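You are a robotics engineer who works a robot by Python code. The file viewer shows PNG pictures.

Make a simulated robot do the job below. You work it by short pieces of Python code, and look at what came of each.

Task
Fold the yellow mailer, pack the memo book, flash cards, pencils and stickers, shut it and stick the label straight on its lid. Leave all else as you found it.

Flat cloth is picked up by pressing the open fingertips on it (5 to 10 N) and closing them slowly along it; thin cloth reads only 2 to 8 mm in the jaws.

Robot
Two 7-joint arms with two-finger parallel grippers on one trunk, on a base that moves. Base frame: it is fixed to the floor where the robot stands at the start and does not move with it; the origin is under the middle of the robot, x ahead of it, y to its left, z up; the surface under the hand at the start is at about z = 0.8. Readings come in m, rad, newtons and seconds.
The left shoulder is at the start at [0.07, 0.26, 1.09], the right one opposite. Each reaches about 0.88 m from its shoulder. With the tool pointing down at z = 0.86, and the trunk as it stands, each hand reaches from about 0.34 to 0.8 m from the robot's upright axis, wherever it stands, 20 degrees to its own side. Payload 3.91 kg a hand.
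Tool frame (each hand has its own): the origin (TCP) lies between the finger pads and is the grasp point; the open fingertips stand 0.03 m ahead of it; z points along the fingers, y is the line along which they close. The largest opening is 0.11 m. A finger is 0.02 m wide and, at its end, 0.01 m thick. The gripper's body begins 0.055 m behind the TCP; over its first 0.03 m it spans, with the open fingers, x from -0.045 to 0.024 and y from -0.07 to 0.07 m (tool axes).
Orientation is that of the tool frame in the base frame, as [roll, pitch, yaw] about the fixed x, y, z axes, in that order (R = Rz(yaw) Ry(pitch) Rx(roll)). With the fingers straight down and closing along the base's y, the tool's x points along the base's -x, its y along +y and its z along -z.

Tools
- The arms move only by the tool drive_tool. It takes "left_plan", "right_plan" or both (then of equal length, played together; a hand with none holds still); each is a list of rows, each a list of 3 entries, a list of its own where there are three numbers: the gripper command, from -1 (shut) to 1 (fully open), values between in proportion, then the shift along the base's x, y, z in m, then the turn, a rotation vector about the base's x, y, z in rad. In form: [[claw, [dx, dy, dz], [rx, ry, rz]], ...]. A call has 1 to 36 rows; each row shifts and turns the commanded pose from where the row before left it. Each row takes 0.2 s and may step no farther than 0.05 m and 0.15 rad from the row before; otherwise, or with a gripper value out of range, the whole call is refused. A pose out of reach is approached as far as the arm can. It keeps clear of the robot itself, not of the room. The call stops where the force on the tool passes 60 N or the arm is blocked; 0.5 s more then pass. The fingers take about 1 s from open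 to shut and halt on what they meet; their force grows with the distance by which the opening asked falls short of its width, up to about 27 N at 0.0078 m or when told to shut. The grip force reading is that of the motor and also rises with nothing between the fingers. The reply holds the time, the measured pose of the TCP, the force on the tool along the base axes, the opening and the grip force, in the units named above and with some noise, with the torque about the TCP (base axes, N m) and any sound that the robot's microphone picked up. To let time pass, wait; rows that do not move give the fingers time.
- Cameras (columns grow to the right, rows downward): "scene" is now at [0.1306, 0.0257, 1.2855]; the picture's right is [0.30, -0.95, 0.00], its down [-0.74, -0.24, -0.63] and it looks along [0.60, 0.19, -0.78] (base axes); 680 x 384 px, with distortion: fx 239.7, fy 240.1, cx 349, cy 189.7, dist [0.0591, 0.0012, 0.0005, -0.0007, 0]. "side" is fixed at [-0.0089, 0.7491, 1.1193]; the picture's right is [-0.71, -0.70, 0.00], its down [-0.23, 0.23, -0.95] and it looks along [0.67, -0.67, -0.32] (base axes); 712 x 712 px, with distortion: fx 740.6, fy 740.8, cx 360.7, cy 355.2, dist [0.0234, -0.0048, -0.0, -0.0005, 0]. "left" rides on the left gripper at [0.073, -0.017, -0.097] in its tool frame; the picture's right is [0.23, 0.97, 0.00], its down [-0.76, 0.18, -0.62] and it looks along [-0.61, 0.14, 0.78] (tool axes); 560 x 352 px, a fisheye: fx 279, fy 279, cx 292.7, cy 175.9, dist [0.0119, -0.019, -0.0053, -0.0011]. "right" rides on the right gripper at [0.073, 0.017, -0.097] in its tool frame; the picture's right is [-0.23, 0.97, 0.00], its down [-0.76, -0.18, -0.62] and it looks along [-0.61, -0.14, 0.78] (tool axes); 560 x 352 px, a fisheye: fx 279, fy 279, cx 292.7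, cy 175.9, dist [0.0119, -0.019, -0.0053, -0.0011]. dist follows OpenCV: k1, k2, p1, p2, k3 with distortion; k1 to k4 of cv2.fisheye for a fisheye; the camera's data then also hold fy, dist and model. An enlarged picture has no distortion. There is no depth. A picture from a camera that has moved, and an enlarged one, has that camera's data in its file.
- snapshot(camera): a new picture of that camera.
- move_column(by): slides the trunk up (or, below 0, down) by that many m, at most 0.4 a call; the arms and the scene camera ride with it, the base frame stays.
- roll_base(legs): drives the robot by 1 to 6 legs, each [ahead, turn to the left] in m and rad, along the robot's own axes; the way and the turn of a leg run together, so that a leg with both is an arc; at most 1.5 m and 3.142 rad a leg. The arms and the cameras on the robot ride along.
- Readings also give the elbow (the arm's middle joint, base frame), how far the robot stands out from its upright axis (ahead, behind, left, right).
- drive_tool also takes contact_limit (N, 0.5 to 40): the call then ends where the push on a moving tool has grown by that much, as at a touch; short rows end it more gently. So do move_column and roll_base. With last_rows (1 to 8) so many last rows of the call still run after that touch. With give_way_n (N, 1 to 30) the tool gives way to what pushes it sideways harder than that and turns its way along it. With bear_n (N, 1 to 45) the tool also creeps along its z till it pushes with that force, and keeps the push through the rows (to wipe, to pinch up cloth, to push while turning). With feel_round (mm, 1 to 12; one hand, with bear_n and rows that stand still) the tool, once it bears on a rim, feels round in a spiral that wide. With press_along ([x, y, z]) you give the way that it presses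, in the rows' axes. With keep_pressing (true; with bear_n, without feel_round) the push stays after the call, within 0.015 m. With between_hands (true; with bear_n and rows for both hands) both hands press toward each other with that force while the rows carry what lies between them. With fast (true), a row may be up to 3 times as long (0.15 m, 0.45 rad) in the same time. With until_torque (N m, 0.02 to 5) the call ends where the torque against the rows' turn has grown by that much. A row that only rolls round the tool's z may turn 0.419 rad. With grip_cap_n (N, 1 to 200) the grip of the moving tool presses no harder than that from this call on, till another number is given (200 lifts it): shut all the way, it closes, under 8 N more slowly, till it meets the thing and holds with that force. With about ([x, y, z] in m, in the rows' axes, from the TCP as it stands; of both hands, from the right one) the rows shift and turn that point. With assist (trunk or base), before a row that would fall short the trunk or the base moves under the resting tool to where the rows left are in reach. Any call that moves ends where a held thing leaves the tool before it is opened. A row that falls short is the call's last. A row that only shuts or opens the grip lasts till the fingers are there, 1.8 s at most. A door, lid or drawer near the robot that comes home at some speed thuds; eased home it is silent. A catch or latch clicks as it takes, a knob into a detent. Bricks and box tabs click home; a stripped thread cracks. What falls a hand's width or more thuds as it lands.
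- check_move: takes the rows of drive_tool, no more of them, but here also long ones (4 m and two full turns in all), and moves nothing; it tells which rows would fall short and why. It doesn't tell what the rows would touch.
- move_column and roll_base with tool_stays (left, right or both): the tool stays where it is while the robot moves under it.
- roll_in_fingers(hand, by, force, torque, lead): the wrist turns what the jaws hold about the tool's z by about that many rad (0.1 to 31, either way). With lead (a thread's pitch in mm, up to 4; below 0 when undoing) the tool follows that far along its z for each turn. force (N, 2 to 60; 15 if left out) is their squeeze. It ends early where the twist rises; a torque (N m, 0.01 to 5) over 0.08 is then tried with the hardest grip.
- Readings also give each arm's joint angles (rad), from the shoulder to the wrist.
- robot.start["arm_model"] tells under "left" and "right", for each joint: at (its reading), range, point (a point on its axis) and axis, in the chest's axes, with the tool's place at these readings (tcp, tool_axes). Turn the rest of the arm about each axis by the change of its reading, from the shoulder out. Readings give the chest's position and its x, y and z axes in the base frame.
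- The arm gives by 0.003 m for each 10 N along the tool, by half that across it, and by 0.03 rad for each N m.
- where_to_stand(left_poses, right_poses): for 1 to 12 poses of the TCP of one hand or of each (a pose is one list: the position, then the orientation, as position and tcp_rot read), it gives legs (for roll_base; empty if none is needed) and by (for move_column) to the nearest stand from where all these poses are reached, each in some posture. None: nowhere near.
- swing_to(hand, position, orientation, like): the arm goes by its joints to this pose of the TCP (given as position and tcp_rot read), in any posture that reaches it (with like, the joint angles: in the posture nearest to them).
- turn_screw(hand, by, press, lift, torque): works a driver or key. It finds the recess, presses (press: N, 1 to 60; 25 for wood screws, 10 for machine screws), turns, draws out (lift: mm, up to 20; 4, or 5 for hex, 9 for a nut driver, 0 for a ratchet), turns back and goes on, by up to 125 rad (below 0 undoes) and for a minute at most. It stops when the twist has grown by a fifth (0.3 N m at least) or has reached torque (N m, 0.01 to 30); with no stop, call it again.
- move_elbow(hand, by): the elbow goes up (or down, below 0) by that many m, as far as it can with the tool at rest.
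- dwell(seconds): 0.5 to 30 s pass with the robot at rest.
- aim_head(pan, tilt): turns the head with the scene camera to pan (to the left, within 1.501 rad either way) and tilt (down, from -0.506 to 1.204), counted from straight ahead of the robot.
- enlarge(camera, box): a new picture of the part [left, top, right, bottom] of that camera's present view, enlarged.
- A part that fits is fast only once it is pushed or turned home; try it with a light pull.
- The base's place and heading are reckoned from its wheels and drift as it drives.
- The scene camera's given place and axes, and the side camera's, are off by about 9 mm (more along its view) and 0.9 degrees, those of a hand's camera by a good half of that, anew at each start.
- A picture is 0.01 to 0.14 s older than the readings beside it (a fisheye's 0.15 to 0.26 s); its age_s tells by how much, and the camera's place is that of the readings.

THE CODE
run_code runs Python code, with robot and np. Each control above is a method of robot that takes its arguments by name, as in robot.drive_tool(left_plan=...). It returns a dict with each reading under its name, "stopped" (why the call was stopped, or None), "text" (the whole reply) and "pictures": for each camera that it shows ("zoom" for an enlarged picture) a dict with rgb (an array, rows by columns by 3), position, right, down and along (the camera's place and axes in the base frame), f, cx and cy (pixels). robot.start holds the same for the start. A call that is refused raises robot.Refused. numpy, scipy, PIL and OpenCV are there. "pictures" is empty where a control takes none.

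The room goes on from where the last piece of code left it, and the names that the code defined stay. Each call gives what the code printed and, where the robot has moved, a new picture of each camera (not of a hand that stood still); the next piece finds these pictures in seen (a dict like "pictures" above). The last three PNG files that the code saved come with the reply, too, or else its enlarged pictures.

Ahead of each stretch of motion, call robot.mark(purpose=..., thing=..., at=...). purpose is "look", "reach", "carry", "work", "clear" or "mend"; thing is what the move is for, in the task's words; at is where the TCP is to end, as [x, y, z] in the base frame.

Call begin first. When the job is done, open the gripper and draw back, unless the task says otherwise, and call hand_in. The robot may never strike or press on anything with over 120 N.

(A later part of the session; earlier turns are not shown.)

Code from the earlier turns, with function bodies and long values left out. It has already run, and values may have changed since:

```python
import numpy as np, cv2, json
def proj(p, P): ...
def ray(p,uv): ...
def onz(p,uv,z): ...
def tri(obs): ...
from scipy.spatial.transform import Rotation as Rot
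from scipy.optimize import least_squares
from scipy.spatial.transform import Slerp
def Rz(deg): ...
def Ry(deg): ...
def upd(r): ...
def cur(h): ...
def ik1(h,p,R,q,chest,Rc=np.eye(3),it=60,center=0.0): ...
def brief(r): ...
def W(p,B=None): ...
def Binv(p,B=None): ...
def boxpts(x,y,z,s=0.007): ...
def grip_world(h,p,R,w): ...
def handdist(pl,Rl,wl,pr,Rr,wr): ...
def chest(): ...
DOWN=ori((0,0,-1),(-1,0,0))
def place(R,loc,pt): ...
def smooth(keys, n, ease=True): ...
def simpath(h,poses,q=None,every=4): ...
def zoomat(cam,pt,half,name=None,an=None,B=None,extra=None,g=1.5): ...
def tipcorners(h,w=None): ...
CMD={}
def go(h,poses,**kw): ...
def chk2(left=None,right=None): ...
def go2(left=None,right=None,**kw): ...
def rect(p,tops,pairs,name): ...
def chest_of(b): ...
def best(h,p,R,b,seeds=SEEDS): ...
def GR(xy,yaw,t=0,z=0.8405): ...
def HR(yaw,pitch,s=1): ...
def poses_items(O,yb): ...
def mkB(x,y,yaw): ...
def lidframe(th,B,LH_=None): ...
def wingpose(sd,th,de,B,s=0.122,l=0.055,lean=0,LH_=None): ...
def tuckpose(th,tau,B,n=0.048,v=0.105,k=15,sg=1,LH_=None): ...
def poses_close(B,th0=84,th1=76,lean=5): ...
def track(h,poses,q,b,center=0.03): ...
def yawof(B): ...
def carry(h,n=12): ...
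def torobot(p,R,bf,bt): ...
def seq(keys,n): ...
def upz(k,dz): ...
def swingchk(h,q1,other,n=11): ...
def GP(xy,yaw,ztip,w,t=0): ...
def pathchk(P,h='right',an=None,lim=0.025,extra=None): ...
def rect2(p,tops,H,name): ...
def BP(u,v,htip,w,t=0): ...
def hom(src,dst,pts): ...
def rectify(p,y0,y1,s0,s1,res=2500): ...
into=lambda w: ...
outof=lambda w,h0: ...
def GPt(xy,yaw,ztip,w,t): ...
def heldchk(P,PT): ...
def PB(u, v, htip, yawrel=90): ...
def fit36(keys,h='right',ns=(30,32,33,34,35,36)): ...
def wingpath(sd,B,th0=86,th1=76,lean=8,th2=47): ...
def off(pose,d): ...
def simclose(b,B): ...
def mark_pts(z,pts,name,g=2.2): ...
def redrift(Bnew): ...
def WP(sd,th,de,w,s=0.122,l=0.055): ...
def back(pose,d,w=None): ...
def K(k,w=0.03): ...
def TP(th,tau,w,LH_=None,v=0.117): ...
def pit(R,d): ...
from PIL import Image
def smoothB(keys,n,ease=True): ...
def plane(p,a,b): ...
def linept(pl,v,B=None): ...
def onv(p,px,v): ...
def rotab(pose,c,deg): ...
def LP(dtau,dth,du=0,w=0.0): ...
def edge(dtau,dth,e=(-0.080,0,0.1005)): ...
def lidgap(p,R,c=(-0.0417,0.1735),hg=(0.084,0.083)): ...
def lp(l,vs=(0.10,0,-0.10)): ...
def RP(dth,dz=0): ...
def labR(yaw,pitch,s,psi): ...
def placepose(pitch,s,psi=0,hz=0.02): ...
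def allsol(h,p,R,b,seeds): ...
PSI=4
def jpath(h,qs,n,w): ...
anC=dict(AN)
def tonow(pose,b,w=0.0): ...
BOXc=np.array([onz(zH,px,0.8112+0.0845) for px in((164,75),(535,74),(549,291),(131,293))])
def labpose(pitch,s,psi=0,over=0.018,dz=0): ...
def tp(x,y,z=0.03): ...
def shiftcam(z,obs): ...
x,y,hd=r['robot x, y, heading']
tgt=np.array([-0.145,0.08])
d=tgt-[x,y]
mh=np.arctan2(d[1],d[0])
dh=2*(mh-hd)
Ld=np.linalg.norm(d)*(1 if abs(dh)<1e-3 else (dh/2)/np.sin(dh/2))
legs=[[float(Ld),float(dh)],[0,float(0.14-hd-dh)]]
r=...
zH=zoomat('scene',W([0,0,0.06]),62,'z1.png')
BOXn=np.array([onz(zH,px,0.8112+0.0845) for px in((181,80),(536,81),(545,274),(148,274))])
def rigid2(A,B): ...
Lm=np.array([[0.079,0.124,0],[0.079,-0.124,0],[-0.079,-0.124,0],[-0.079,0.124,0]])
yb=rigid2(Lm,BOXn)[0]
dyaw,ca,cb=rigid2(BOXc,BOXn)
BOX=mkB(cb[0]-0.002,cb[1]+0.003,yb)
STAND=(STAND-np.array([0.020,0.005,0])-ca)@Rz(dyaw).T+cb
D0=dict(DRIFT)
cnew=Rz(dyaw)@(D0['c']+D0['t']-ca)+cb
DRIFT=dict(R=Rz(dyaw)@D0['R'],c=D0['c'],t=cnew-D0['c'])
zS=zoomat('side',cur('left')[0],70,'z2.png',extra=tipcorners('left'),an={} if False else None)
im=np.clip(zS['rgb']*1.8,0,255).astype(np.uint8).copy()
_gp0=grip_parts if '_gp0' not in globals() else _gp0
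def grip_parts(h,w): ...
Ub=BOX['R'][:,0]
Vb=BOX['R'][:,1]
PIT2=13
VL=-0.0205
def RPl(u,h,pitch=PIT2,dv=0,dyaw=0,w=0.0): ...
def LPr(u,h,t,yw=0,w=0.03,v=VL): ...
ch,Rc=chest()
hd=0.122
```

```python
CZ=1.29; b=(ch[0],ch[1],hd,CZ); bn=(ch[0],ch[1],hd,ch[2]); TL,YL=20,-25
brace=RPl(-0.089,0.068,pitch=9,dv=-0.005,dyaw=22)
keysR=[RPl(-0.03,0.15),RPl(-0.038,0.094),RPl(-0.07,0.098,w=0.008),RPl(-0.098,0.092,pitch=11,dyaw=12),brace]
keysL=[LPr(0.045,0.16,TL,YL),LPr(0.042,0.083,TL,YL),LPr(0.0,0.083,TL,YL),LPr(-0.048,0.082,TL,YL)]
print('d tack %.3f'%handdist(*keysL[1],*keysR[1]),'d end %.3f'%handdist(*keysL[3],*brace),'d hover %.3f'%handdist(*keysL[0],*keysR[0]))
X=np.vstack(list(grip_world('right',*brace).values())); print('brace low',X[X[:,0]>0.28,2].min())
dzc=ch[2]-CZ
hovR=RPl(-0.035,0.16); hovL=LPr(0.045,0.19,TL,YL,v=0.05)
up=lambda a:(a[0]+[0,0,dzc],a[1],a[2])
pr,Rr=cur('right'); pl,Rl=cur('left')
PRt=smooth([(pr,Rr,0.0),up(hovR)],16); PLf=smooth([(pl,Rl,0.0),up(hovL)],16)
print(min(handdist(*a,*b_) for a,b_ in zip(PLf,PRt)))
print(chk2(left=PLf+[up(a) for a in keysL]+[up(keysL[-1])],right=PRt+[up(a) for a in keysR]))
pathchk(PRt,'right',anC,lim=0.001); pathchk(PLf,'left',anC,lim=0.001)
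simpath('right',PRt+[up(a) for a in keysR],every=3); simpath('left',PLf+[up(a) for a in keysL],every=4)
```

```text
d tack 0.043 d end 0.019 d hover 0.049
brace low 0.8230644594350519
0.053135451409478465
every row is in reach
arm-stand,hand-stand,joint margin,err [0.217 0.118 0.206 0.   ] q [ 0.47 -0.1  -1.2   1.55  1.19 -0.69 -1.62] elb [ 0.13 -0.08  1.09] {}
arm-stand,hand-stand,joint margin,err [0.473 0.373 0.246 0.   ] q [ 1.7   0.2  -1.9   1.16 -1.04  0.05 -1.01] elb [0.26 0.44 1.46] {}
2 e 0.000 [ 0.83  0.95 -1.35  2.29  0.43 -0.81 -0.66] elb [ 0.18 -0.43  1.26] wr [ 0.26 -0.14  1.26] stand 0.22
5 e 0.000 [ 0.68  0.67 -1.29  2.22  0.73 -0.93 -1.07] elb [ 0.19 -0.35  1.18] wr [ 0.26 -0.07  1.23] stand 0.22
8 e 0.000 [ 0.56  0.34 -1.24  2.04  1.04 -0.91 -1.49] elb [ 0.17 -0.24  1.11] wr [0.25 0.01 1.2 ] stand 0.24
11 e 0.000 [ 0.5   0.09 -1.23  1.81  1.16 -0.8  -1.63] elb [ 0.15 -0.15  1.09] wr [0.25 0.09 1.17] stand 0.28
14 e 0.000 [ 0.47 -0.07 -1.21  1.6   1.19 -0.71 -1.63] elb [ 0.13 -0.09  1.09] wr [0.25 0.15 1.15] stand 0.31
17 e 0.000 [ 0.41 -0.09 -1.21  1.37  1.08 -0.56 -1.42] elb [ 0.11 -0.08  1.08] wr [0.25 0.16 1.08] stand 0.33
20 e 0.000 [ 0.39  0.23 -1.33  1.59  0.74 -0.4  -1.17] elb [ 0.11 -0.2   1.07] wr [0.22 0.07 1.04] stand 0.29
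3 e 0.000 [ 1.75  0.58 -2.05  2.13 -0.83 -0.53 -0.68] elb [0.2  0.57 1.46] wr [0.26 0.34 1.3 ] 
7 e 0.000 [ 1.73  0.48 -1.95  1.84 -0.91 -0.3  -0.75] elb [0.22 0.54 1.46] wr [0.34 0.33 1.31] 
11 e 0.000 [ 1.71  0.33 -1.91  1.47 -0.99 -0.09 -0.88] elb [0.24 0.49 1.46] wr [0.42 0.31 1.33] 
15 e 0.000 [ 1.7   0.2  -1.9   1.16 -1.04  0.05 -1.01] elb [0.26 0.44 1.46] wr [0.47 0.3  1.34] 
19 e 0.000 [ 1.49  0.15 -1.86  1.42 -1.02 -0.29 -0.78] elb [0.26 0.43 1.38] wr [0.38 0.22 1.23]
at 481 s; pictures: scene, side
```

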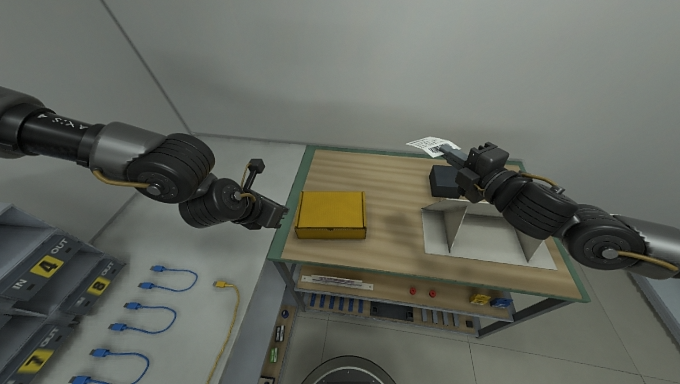

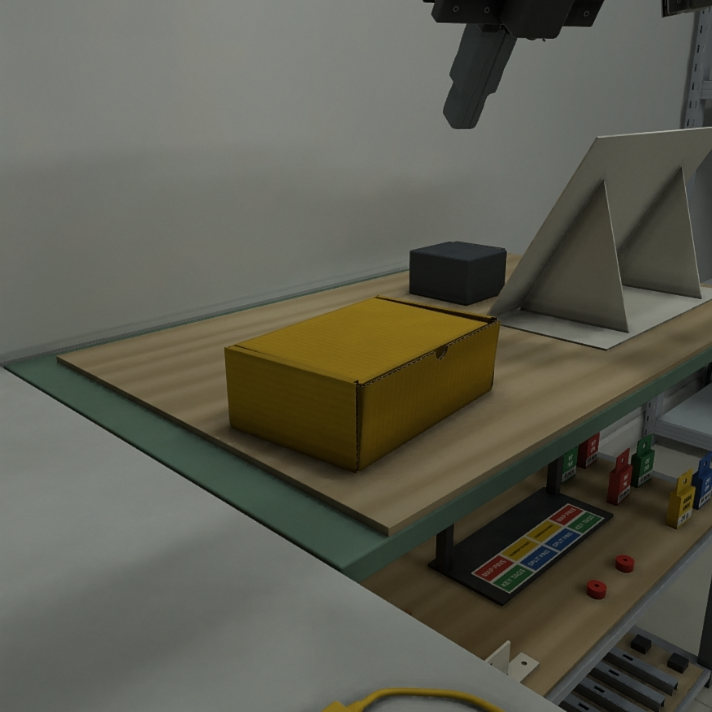

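```python
robot.mark(purpose='carry',thing='label',at=[float(a) for a in hovR[0]])
r=go2(left=PLf,right=PRt)
if r['ok']:
    dz=hovR[0][2]-cur('right')[0][2]; print(dz)
    r=upd(robot.move_column(by=float(dz))); brief(r); CMD['left']=None; CMD['right']=None
zH=zoomat('scene',W([0,-0.01,0.1]),55,'z1.png',g=1.2)
zS=zoomat('side',W([0,-0.01,0.11]),130,'z2.png',g=1.3)
zL=zoomat('left',W([0,-0.02,0.10]),130,'z3.png',g=1.2)
```

```text
stopped: None
left [0.5286 0.2787 1.1603] err mm [-2.3  1.   0.6] rot err [-0.2 -0.1  0.1] open 0.0291 gf 0.1
right [0.4304 0.1918 1.1048] err mm [-1.1 -1.1 -0. ] rot err [-0.2  0.1  0. ] open 0.0 gf 27.8
   left F [0.4, 1.0, -0.8] T [-0.02, 0.04, -0.03] q [ 1.79  0.18 -2.11  1.23 -0.87  0.16 -0.88] elb [0.26 0.44 1.48] 
   right F [-0.1, 1.1, -0.2] T [0.0, 0.01, 0.01] q [ 0.52 -0.08 -1.28  1.54  1.25 -0.74 -1.59] elb [ 0.14 -0.09  1.09] 
-0.12686790745355547
stopped: None
left [0.5294 0.28   1.0333] rot [ 3.139 -0.354 -0.321] F [0.3, -0.1, 0.0] T [0.0, -0.01, -0.03] open 0.0291 gf 0.0
    q [1.799, 0.171, -2.138, 1.229, -0.852, 0.166, -0.86] elbow [0.2547, 0.4371, 1.3574]
right [0.4303 0.1922 0.9778] rot [-1.799  0.012 -1.389] F [-0.7, -0.2, 0.1] T [0.01, 0.02, 0.04] open 0.0 gf 27.2
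    q [0.513, -0.079, -1.271, 1.545, 1.239, -0.737, -1.59] elbow [0.1397, -0.0827, 0.9663]
t 487.1 base [-0.1436, 0.0868, 0.122] chest [-0.1437, 0.0846, 1.2899]
at 487 s; pictures: scene, right, left, side, z1.png, z2.png, z3.png
```

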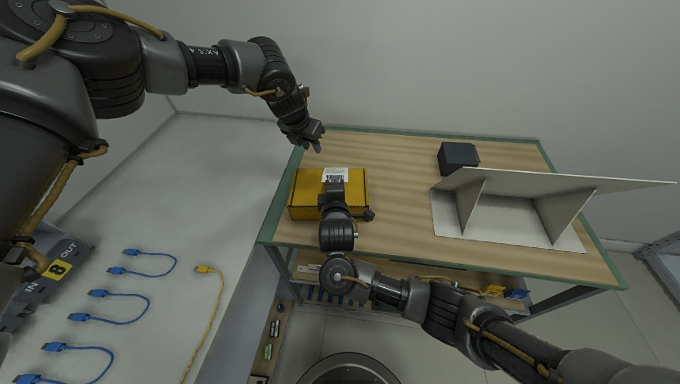

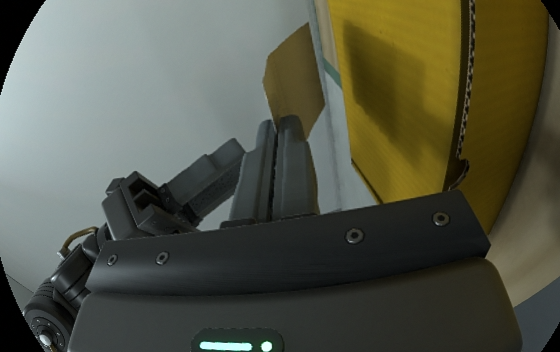

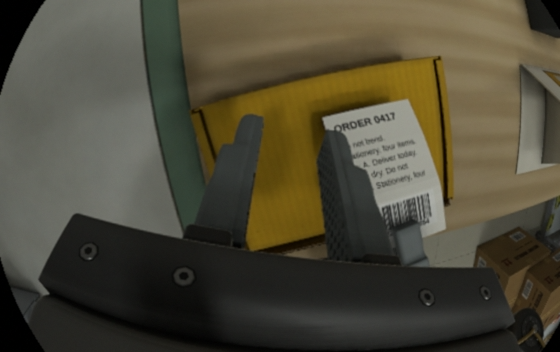

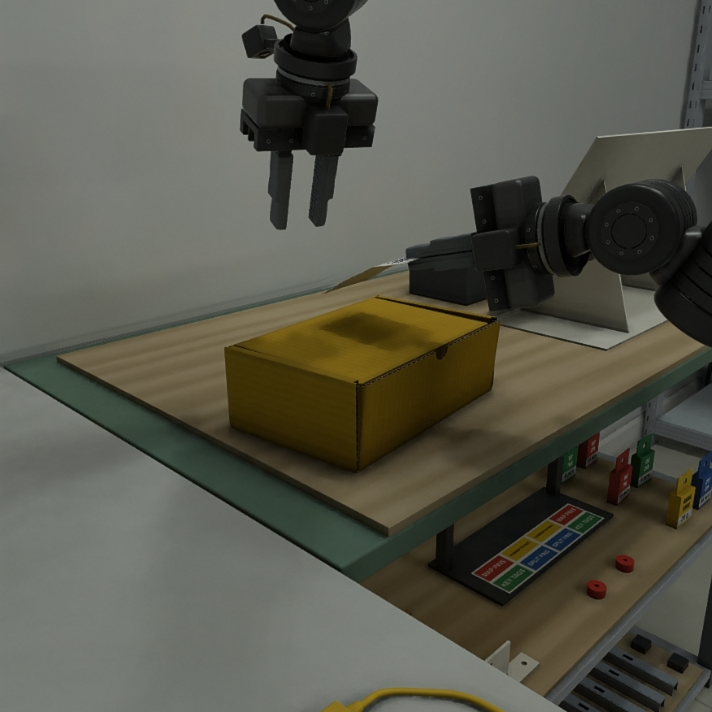

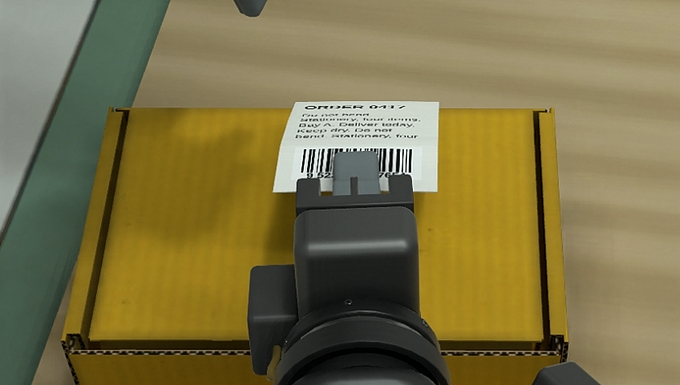

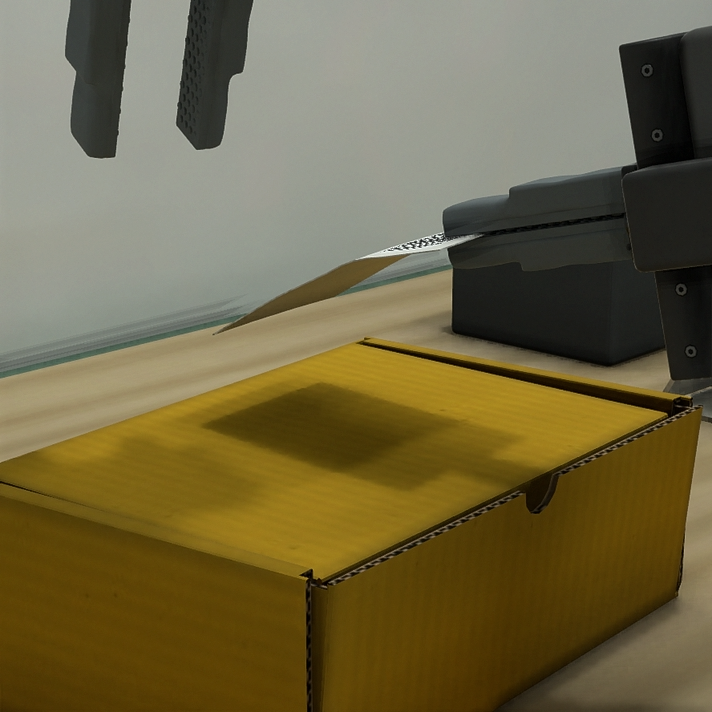

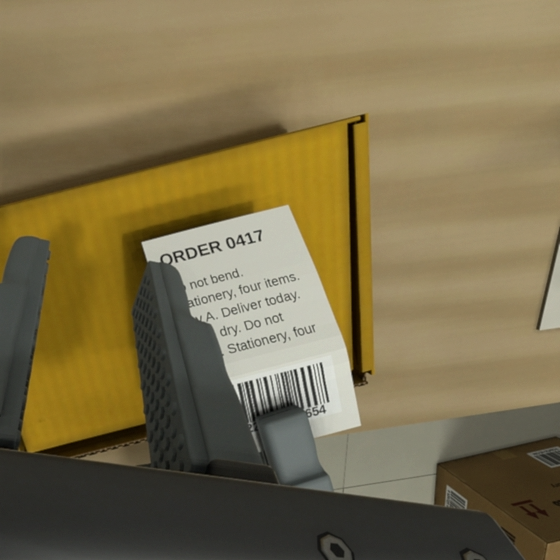

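```python
BC={'bl':W([0.079,0.1243,0.0845]),'br':W([0.079,-0.1243,0.0845]),'fr':W([-0.078,-0.1243,0.0845]),'fl':W([-0.078,0.1243,0.0845])}
def fitcam(z,obs,wr=0.3,wt=0.3):
    def mk(x):
        q=dict(z); Rr_=Rot.from_rotvec(x[:3]*0.01).as_matrix(); q['position']=z['position']+x[3:]*0.005
        for k in('right','down','along'): q[k]=Rr_@z[k]
        return q
    f=lambda x: np.r_[np.concatenate([proj(mk(x),[X])[0]-uv for X,uv in obs]),wr*x[:3],wt*x[3:]]
    o=least_squares(f,np.zeros(6)); print(o.x.round(2),'res',o.fun[:-6].round(1)); return mk(o.x)
zA=fitcam(zH,[(BC['bl'],(109,108)),(BC['br'],(554,108)),(BC['fr'],(568,337)),(BC['fl'],(62,336))],1,1)
zB=fitcam(zS,[(BC['fl'],(304,577)),(BC['br'],(367,338)),(BC['fr'],(692,399))],1,1)
zC=fitcam(zL,[(BC['br'],(368,114)),(BC['fr'],(373,372))],1.5,1.5)
obs={'farL':[(zA,(295,102)),(zC,(142,241)),(zB,(213,334))],'farR':[(zA,(439,101)),(zC,(288,206)),(zB,(336,296))],'h1L':[(zA,(280,146)),(zB,(358,259))],'h1R':[(zA,(438,146)),(zC,(346,349))],'nearR':[(zA,(438,192)),(zC,(360,425))]}
LB={}
for k,o in obs.items():
    X,res=tri(o); LB[k]=X; print(k,(Binv(X)*1000).round(1),np.round(np.array(res)*1000,1))
pr,Rr=cur('right'); n_=Rr[:,1]
for px in((273,192),(438,192),(280,146),(438,146)):
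    d=ray(zA,px); c=zA['position']; X=c+d*((pr-c)@n_/(d@n_)); print(px,(Binv(X)*1000).round(1),((X-pr)@Rr*1000).round(1))
print('tip',(Binv(pr+0.03*Rr[:,2])*1000).round(1), proj(zA,tipcorners('right')).round(0).tolist())
```

```text
[ 0.71  0.37  0.24  0.32 -0.83  0.25] res [-0.6 -0.3 -0.4  0.8  0.6 -0.2  0.3 -0.2]
[-0.91  0.12 -1.21  2.69  0.31 -0.92] res [-0.4  0.3  1.6  0.2 -1.1 -0.6]
[-0.28 -0.34 -0.06  0.18 -0.69 -0.09] res [ 0.3  0.2 -0.2 -0.3]
farL [ 48.6  15.5 119.3] [0.4 0.8 0.7]
farR [ 48.  -59.2 120. ] [1.5 1.3 0.3]
h1L [-17.6  15.9 156. ] [0.2 0.2]
h1R [-16.4 -60.5 155.8] [0.6 0.6]
nearR [-52.8 -60.7 163.5] [0.7 0.7]
(273, 192) [-53.6  16.  163.7] [-38.2   0.   14.9]
(438, 192) [-53.6 -60.  164. ] [37.6  0.   9.5]
(280, 146) [-16.4  16.1 155. ] [-35.7   0.   53. ]
(438, 146) [-16.4 -59.9 155.3] [40.1  0.  47.6]
tip [-36.3 -21.1 159.8] [[377.0, 169.0], [377.0, 187.0], [334.0, 171.0], [335.0, 188.0], [377.0, 169.0], [376.0, 152.0], [334.0, 171.0], [333.0, 153.0]]
at 487 s; pictures: none, as the robot has not moved
```

```python
tip0=Binv(pr+0.03*Rr[:,2]); Rh=Rr
def RT(u,h,v=None,w=0.0,R=None):
    R=Rh if R is None else R; v=tip0[1]+0.0015 if v is None else v
    return (W([u,v,h])-0.03*R[:,2],R,w)
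PRt=[RT(u,h) for u,h in((-0.035,0.154),(-0.032,0.143),(-0.030,0.132),(-0.030,0.123),(-0.033,0.115),(-0.0355,0.108),(-0.0373,0.102),(-0.0380,0.097),(-0.0383,0.095),(-0.0383,0.095))]
pl,Rl=cur('left'); hv=LPr(0.037,0.105,TL,YL,w=0.028)
PLf=smooth([(pl,Rl,0.029),(hv[0]+0.015*Vb+[0,0,0.04],hv[1],0.028),hv],10)
print(chk2(left=PLf,right=PRt),min(handdist(*a,*b_) for a,b_ in zip(PLf,PRt)))
robot.mark(purpose='carry',thing='label',at=[float(a) for a in PRt[-1][0]])
r=go2(left=PLf,right=PRt); print(r.get('sound'))
zH=zoomat('scene',W([0,-0.01,0.085]),55,'z1.png',g=1.2)
zS=zoomat('side',W([0,-0.01,0.085]),120,'z2.png',g=1.3)
zR=zoomat('right',W([0.0,-0.02,0.087]),110,'z3.png',g=1.3)
```

```text
every row is in reach 0.04924140340127279
stopped: None
left [0.5319 0.2043 0.9475] err mm [ 0.9 -2.4 -0.3] rot err [-0.1  0.   0.1] open 0.0285 gf 0.1
right [0.4287 0.1937 0.9132] err mm [0.6 0.2 0.2] rot err [-0.1  0.   0.1] open 0.0 gf 27.2
   left F [1.3, 0.3, 1.0] T [0.04, 0.01, -0.02] q [ 1.62 -0.02 -2.15  1.03 -0.8   0.11 -0.84] elb [0.28 0.36 1.29] 
   right F [-0.6, 0.8, -0.1] T [0.0, -0.02, -0.01] q [ 0.45 -0.07 -1.28  1.37  1.12 -0.61 -1.38] elb [ 0.12 -0.09  0.96] 
None
at 490 s; pictures: scene, right, left, side, z1.png, z2.png, z3.png
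```

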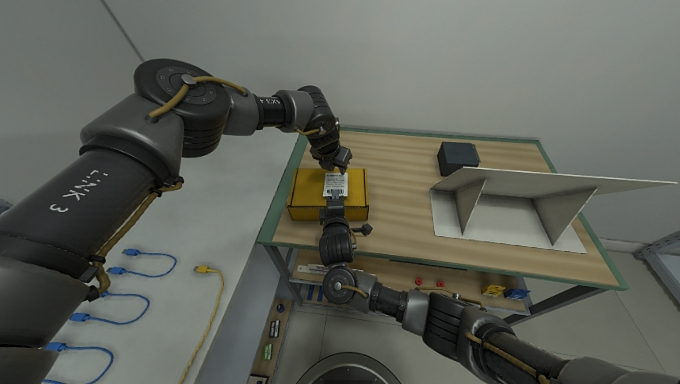

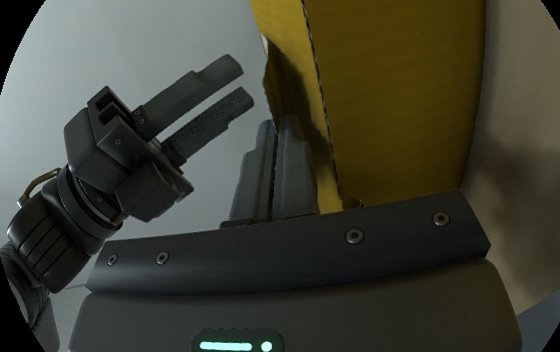

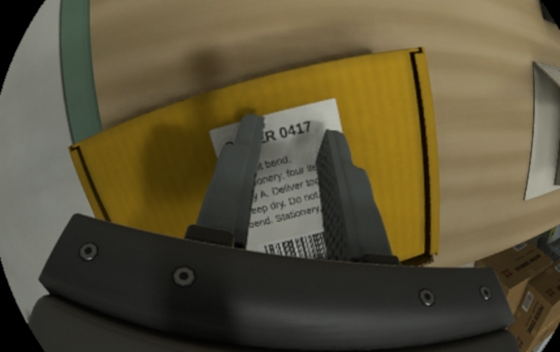

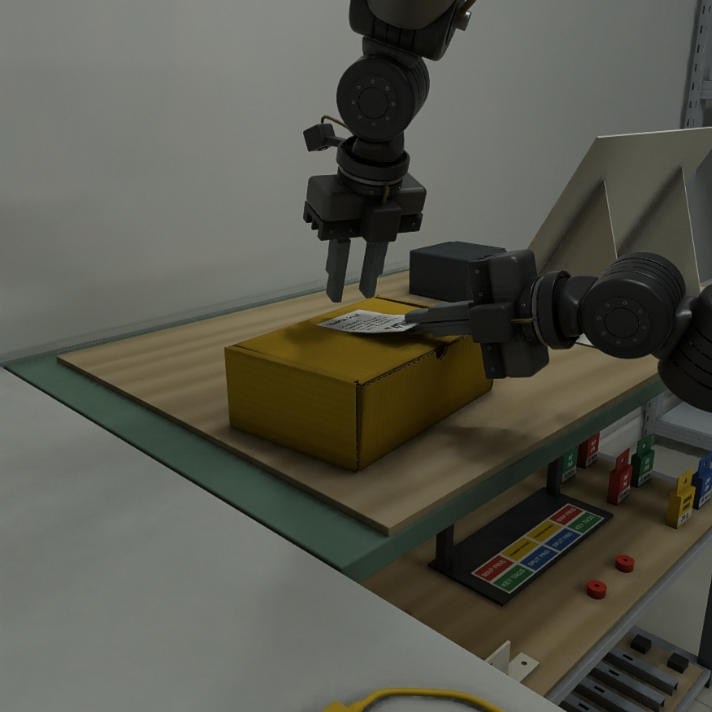

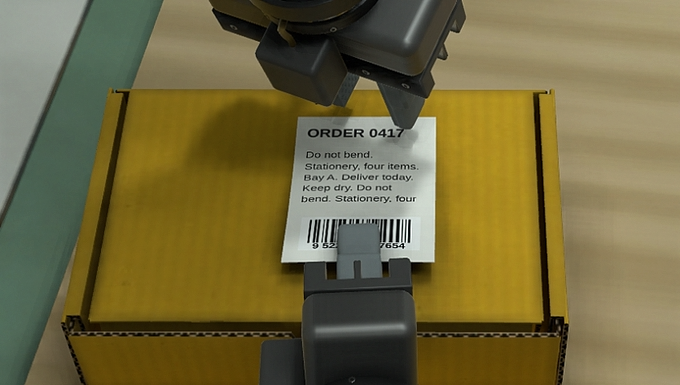

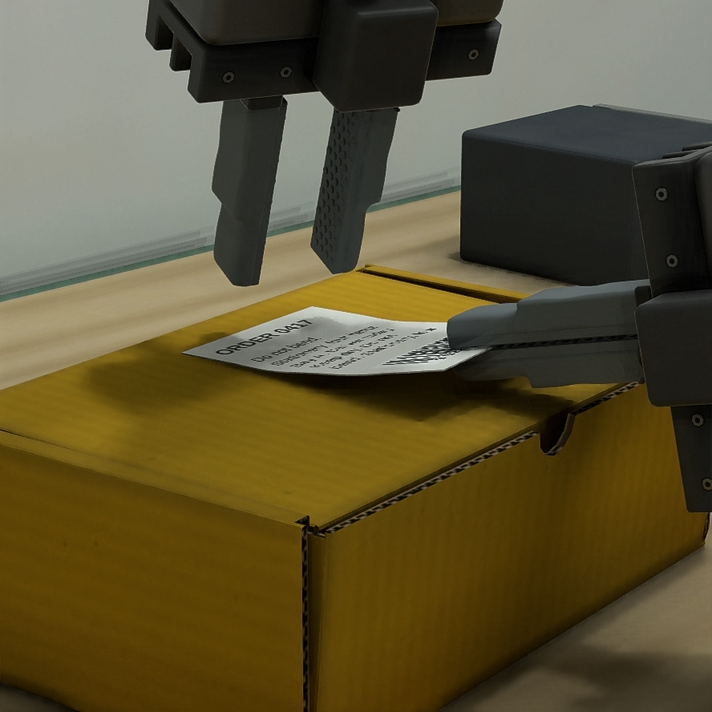

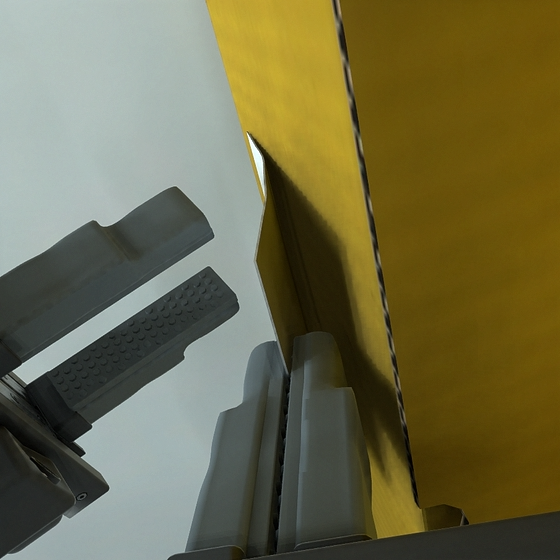

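```python
zA=fitcam(zH,[(BC['bl'],(109,90)),(BC['br'],(553,90)),(BC['fr'],(568,318)),(BC['fl'],(62,317))],1,1)
for px,h in(((298,117),0.0835),((436,117),0.0835),((281,262),0.099),((434,262),0.099)): print((Binv(onz(zA,px,0.8112+h))*1000).round(1))
hv=CMD['left']; pe=LPr(0.037,0.076,TL,YL,w=0.028)
P=[(hv[0]+(pe[0]-hv[0])*t,hv[1],0.028) for t in(0.3,0.55,0.7,0.85,1.0)]
robot.mark(purpose='work',thing='label',at=[float(a) for a in LPr(0.037,0.083,TL,YL)[0]])
r=go('left',P,contact_limit=7); print(r.get('sound'))
print((Binv(tipcorners('left'))*1000).round(1))
zS=zoomat('side',W([0,-0.01,0.085]),120,'z2.png',g=1.3)
```

```text
[ 0.65  0.13  0.14 -0.18 -0.73  0.24] res [-0.7 -0.4 -0.   0.6  0.3 -0.1  0.4  0. ]
[59.1 17.2 83.5]
[ 59.4 -58.9  83.5]
[-54.8  17.4  99. ]
[-54.6 -58.1  99. ]
stopped: stopped in row 5 (left hand): the force on the tool changed by as much as was asked; the commanded pose now lies on the row's line, as far along as the tool got
left [0.5307 0.2047 0.9252] err mm [-0.3 -2.   6.4] rot err [ 0.  -0.   0.1] open 0.0285 gf 0.1
   left F [0.3, 0.1, 1.2] T [-0.02, 0.03, -0.01] q [ 1.58 -0.03 -2.17  1.   -0.78  0.09 -0.85] elb [0.27 0.36 1.28] 
   right F [0.2, 0.2, -0.4] T [0.02, -0.01, -0.01] q [ 0.45 -0.07 -1.28  1.36  1.12 -0.61 -1.38] elb [ 0.12 -0.09  0.96] 
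None
[[ 47.6 -43.3  89.2]
 [ 43.4 -52.4  89.2]
 [ 30.5 -35.4  82.4]
 [ 26.3 -44.5  82.4]
 [ 59.6 -17.4  89.2]
 [ 63.8  -8.4  89.2]
 [ 42.5  -9.5  82.4]
 [ 46.7  -0.5  82.4]]
at 492 s; pictures: scene, left, side, z2.png
```

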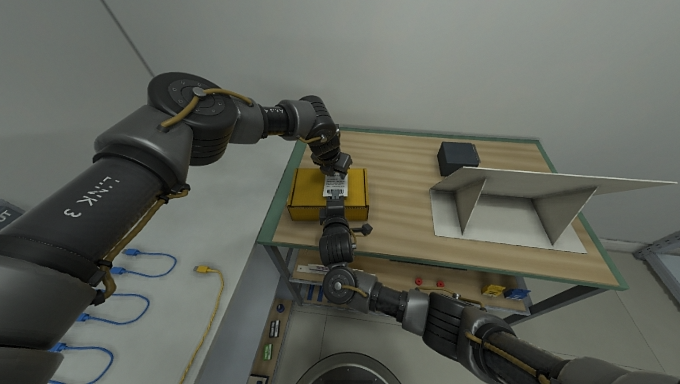

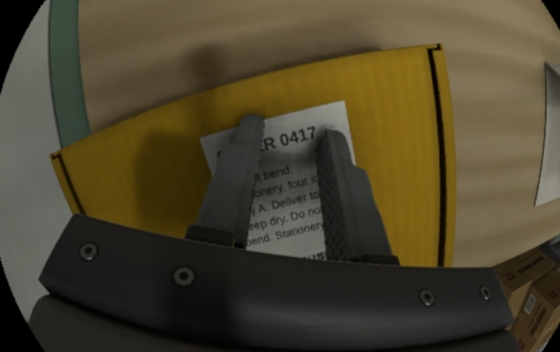

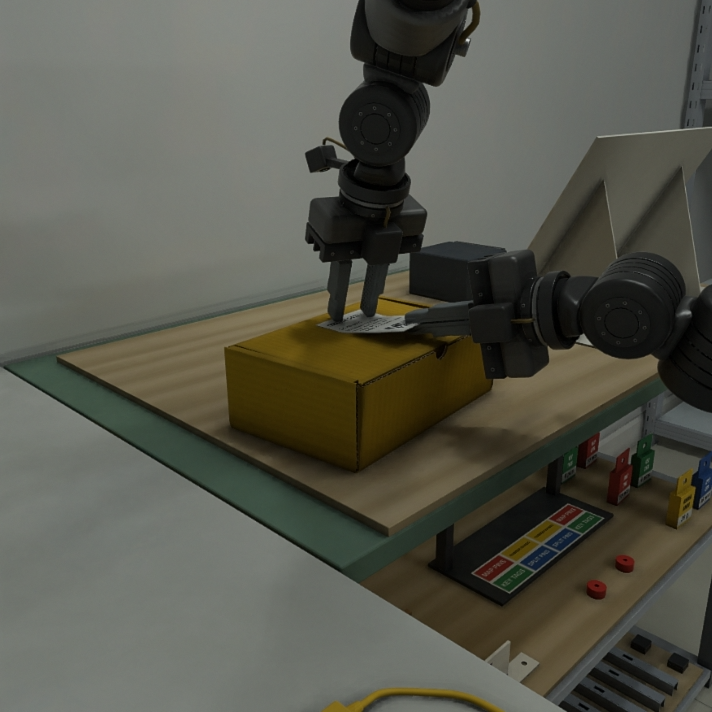

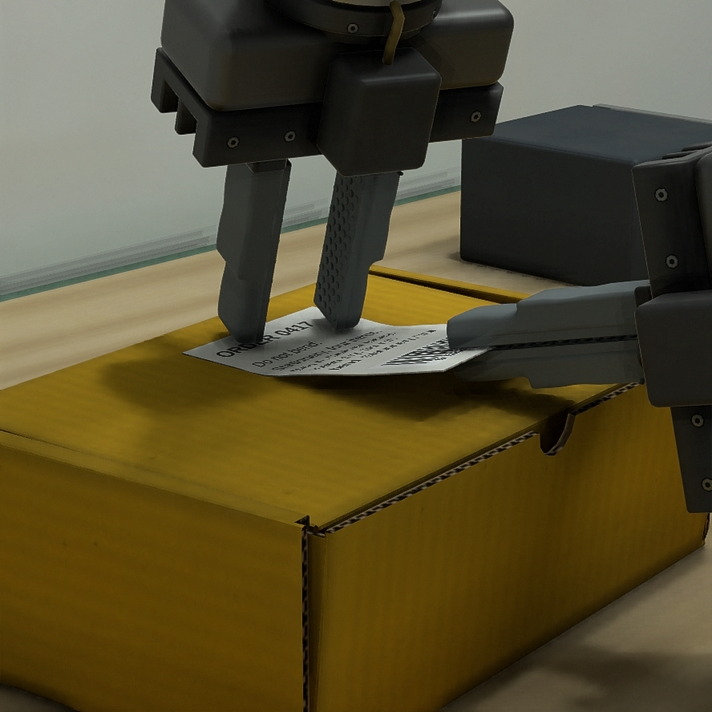

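```python
CMD['left']=None
pl,Rl=cur('left')
r=go('left',[(pl,Rl,0.028)]*3,bear_n=8,keep_pressing=True,press_along=[0,0,-1])
robot.mark(purpose='clear',thing='label',at=[float(a) for a in RT(-0.10,0.103)[0]])
Rb=brace[1]; Rm=Slerp([0,1],Rot.from_matrix([Rh,Rb]))
PRt=[RT(-0.0383,0.098,w=0.008),RT(-0.0383,0.0985,w=0.008),RT(-0.046,0.0995,w=0.008),RT(-0.058,0.1005,w=0.008),RT(-0.072,0.103,w=0.008),RT(-0.087,0.104,w=0.006,R=Rm(0.15).as_matrix()),RT(-0.098,0.102,w=0.0,R=Rm(0.4).as_matrix())]
print(chk2(right=PRt))
r=go('right',PRt); print(r.get('sound'))
zS=zoomat('side',W([0,-0.01,0.085]),120,'z2.png',g=1.3)
zH=zoomat('scene',W([0,-0.01,0.085]),55,'z1.png',g=1.2)
zR=zoomat('right',W([-0.03,-0.02,0.087]),110,'z3.png',g=1.3)
```

```text
stopped: None
left [0.5306 0.2047 0.9251] err mm [-0.1  0.  -0.1] rot err [-0.1 -0.2 -0. ] open 0.0284 gf 0.0
   left F [-1.1, -0.15, 5.95] T [0.11, 0.01, 0.02] q [ 1.57 -0.03 -2.17  1.   -0.78  0.09 -0.86] elb [0.27 0.36 1.27] 8
   right F [1.36, 0.16, -0.53] T [-0.01, -0.01, 0.06] q [ 0.45 -0.07 -1.28  1.36  1.11 -0.61 -1.38] elb [ 0.12 -0.09  0.96] 
every row is in reach
stopped: None
right [0.3736 0.1834 0.9217] err mm [3.8 1.1 2.6] rot err [-0.1  0.   0. ] open 0.0 gf 14.5
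   left F [-1.5, 0.0, 7.0] T [0.15, -0.01, -0.02] q [ 1.57 -0.03 -2.17  0.99 -0.78  0.1  -0.86] elb [0.27 0.36 1.27] 8
   right F [-0.1, -0.6, 0.2] T [0.0, -0.02, -0.01] q [ 0.39  0.06 -1.37  1.62  1.11 -0.59 -1.45] elb [ 0.1  -0.14  0.94] 
None
at 495 s; pictures: scene, right, side, z2.png, z1.png, z3.png
```

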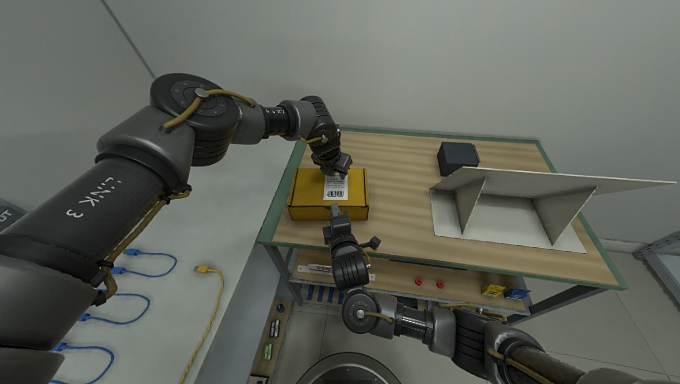

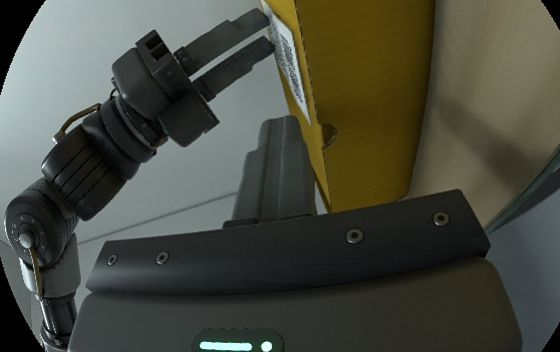

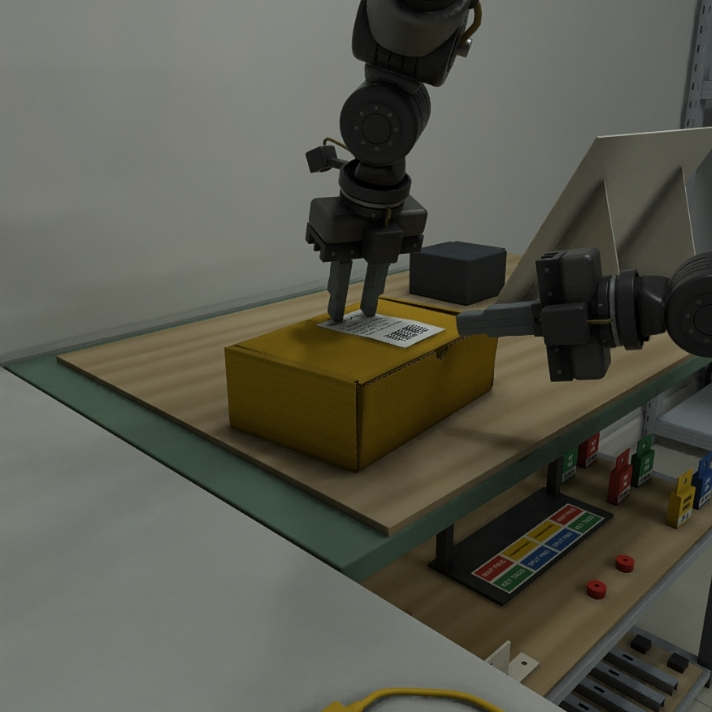

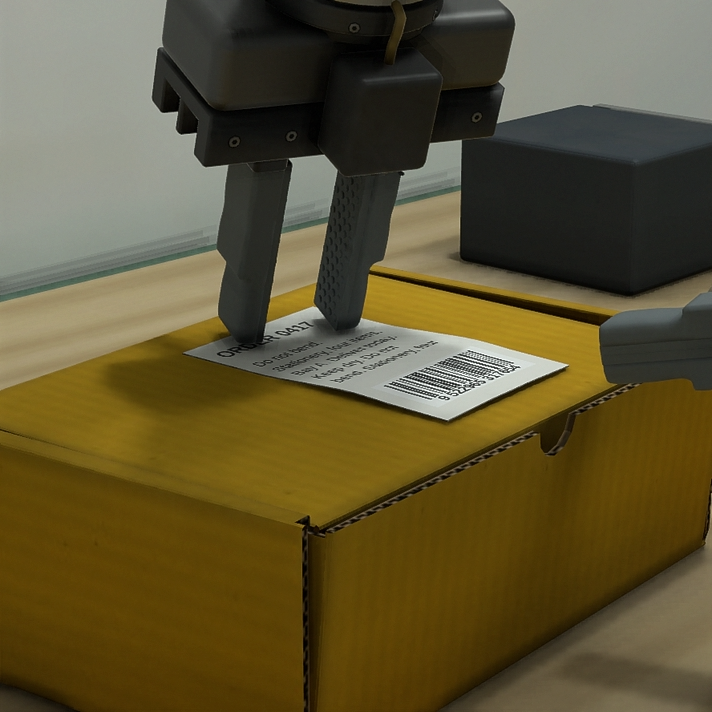

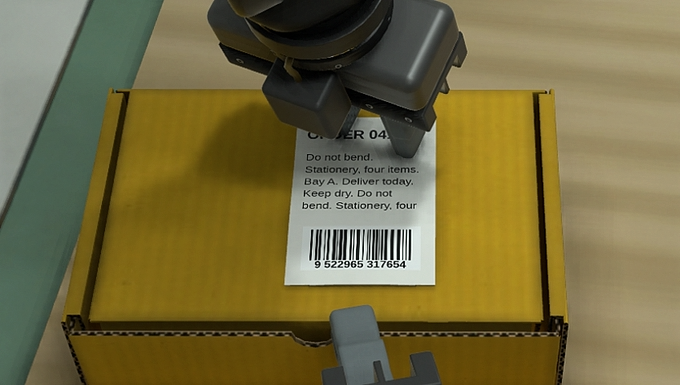

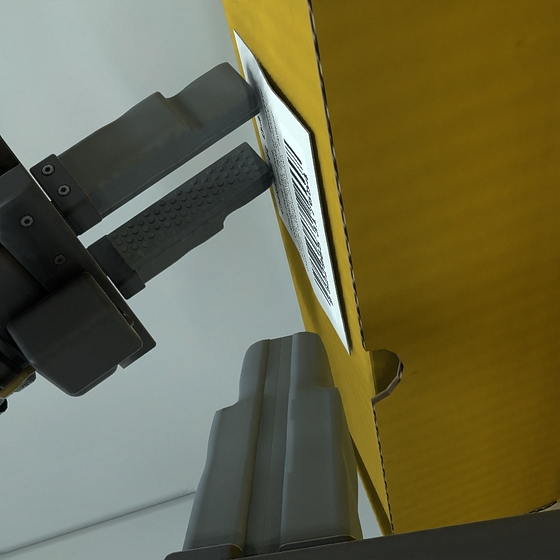

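```python
k0=CMD['right']+(0.0,); kb=RPl(-0.0885,0.068,pitch=9,dv=-0.006,dyaw=22); k1=(kb[0]-0.011*Ub+[0,0,0.008],kb[1],0.0)
PRt=smooth([k0,k1,kb],6)
pl,Rl=cur('left'); ts=np.linspace(0,1,13)[1:]; ts=0.6*ts+0.4*(0.5-0.5*np.cos(np.pi*ts))
PW=[(pl-0.079*t*Ub+0.0015*t*Vb-[0,0,0.0015*t],Rl,0.028) for t in ts]
print(chk2(left=[(pl,Rl,0.028)]*6+PW,right=PRt), handdist(*PW[-1],*kb))
robot.mark(purpose='reach',thing='front wall of the yellow mailer',at=[float(a) for a in kb[0]])
r=go('right',PRt); print((Binv(tipcorners('right'))*1000).round(1)[[0,1,2,3]])
if r['ok']:
    robot.mark(purpose='work',thing='label',at=[float(a) for a in PW[-1][0]])
    CMD['left']=None
    r=go('left',PW+[PW[-1]]*2,bear_n=8,press_along=[0,0,-1]); print(r.get('sound'))
    print((Binv(tipcorners('left'))*1000).round(1))
zS=zoomat('side',W([0,-0.01,0.085]),120,'z2.png',g=1.3)
zH=zoomat('scene',W([0,-0.01,0.085]),55,'z1.png',g=1.2)
zR=zoomat('right',W([-0.03,-0.02,0.087]),110,'z3.png',g=1.3)
```

```text
every row is in reach 0.0227310981943952
stopped: None
right [0.3841 0.1699 0.8848] err mm [ 1.3 -0.5  0.9] rot err [-0.  -0.3  0.3] open 0.0 gf 13.5
   left F [0.2, 0.3, 7.5] T [0.15, -0.03, 0.03] q [ 1.57 -0.04 -2.17  0.98 -0.78  0.1  -0.86] elb [0.27 0.36 1.27] 8
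   right F [-2.2, 0.9, 2.6] T [0.0, -0.08, 0.01] q [ 0.45  0.24 -1.42  1.58  0.79 -0.42 -1.12] elb [ 0.13 -0.21  0.95] 
[[-82.9 -36.   68.9]
 [-84.3 -36.6  59.1]
 [-91.7 -18.   69.1]
 [-93.1 -18.6  59.2]]
stopped: None
left [0.4532 0.1967 0.9235] err mm [ 1.3 -0.5 -0. ] rot err [-0.  -0.3 -0. ] open 0.0285 gf 0.9
   left F [3.59, -0.63, 8.33] T [0.16, -0.13, -0.04] q [ 1.61  0.09 -2.11  1.42 -0.83 -0.16 -0.67] elb [0.27 0.4  1.29] 
   right F [-2.21, -0.24, 0.32] T [-0.02, 0.03, -0.01] q [ 0.45  0.24 -1.42  1.58  0.79 -0.43 -1.12] elb [ 0.13 -0.21  0.95] 
None
[[-30.3 -42.5  87.5]
 [-34.5 -51.5  87.5]
 [-47.3 -34.5  80.6]
 [-51.5 -43.6  80.6]
 [-18.3 -16.6  87.6]
 [-14.1  -7.5  87.6]
 [-35.3  -8.7  80.7]
 [-31.1   0.4  80.8]]
at 500 s; pictures: scene, right, left, side, z2.png, z1.png, z3.png
```

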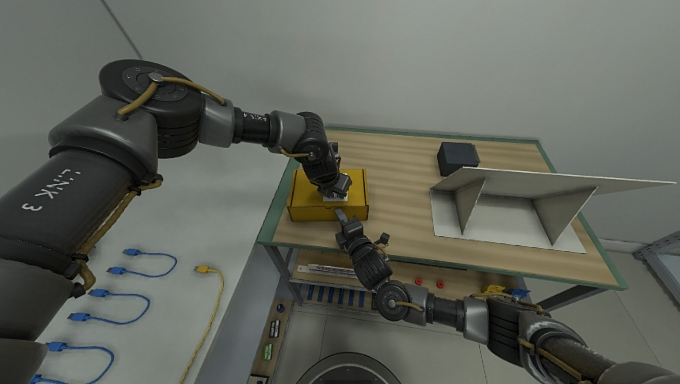

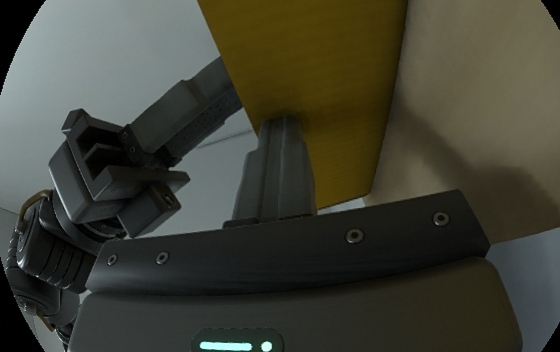

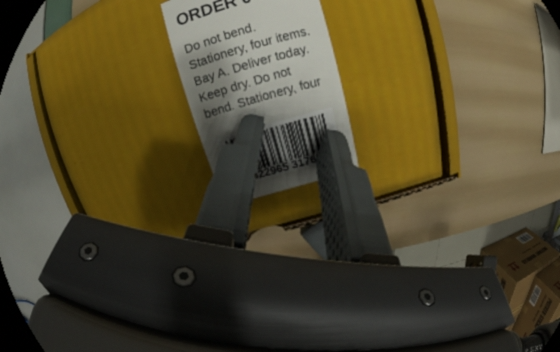

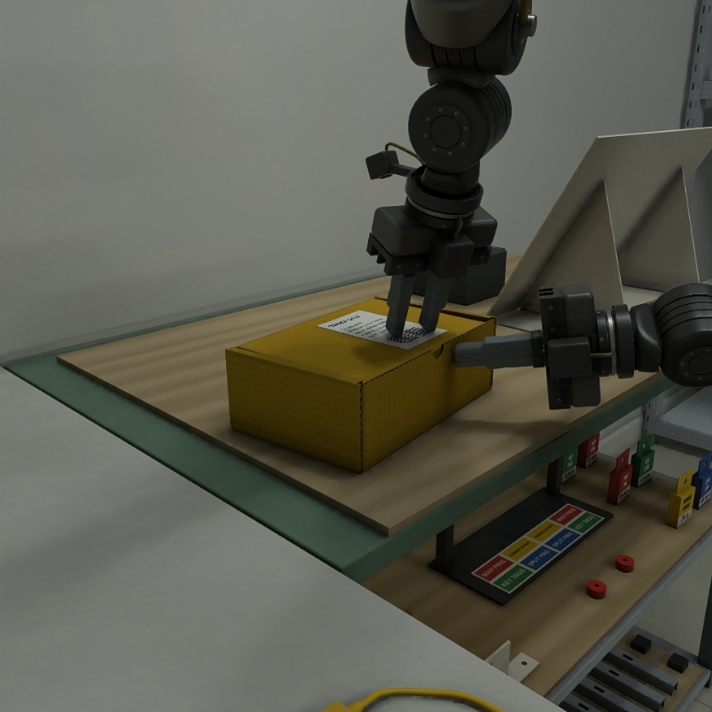

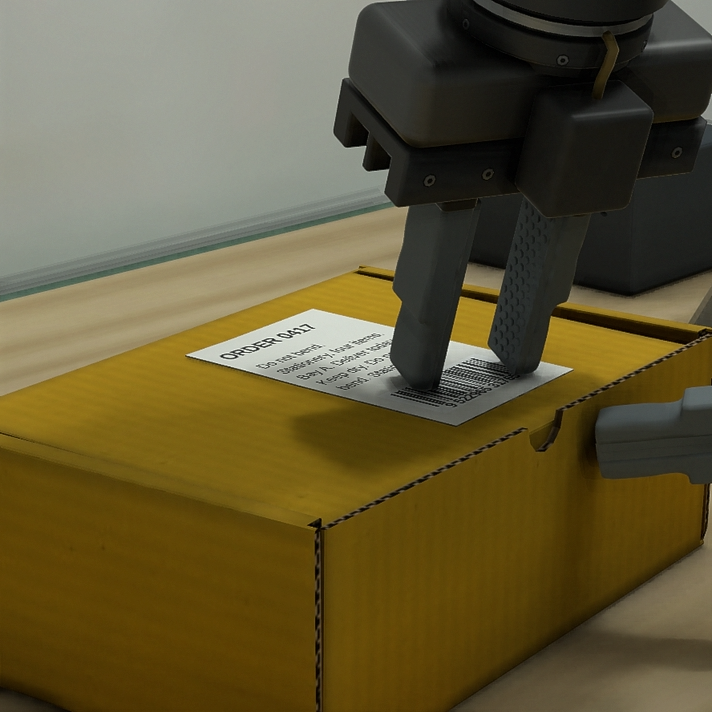

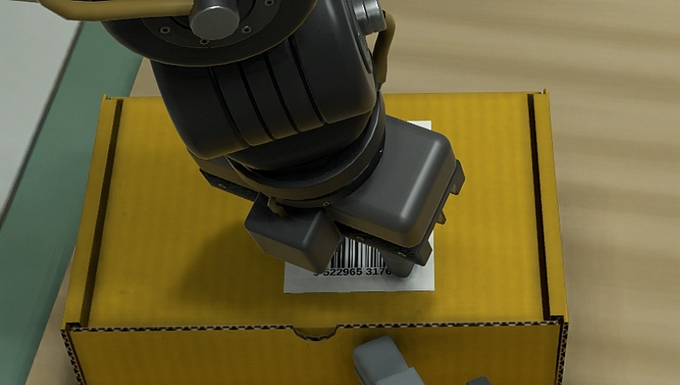

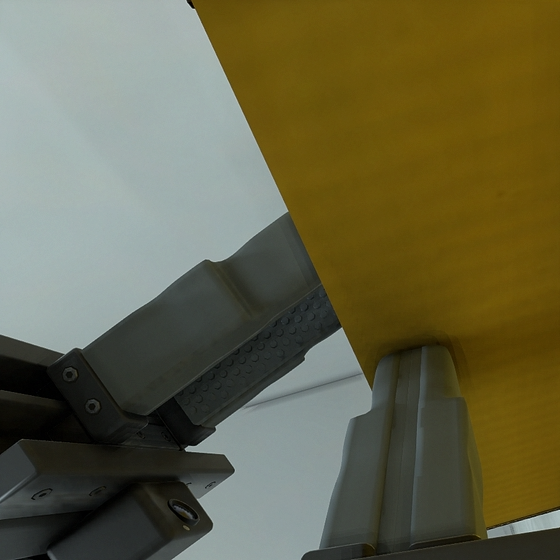

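```python
zS=zoomat('side',W([0,-0.02,0.083]),72,'z1.png',g=1.5)
zL=zoomat('left',W([0.0,-0.02,0.083]),120,'z2.png',g=1.3)
pl,Rl=cur('left'); pr,Rr=CMD['right']
endL=(pl+np.array([-0.10,0.14,0.17]),Rl,0.11); endR=(pr+np.array([-0.04,-0.09,0.12]),Rr,0.11)
PLf=smooth([(pl,Rl,0.028),(pl+[0,0.002,0.035],Rl,0.028),(pl+[-0.02,0.05,0.11],Rl,0.07),endL],14)
PRt=smooth([(pr,Rr,0.0),(pr-0.025*Ub+[0,-0.005,0.004],Rr,0.0),(pr-0.045*Ub+[0,-0.04,0.055],Rr,0.03),endR],14)
print(chk2(left=PLf,right=PRt),min(handdist(*a,*b_) for a,b_ in zip(PLf,PRt)))
pathchk(PRt,'right',anC,lim=0.015); pathchk(PLf,'left',anC,lim=0.005)
print([round(float(np.vstack(list(grip_world('right',*a).values()))[:,2].min()),3) for a in PRt])
```

```text
every row is in reach 0.03240023107259361
arm-stand,hand-stand,joint margin,err [0.254 0.154 0.323 0.   ] q [ 0.37  0.47 -1.3   2.19  0.86 -0.69 -1.43] elb [ 0.11 -0.29  0.97] {'f+:F': (8, 0), 'f-:F': (6, 0), 'f-:lid': (15, 0)}
arm-stand,hand-stand,joint margin,err [0.339 0.258 0.319 0.   ] q [ 1.92  0.6  -1.89  2.08 -1.15 -0.1  -0.55] elb [0.18 0.58 1.39] {}
[0.823, 0.825, 0.827, 0.833, 0.843, 0.858, 0.872, 0.885, 0.898, 0.91, 0.921, 0.927, 0.93, 0.932]
at 500 s; pictures: scene, side, z1.png, z2.png
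```

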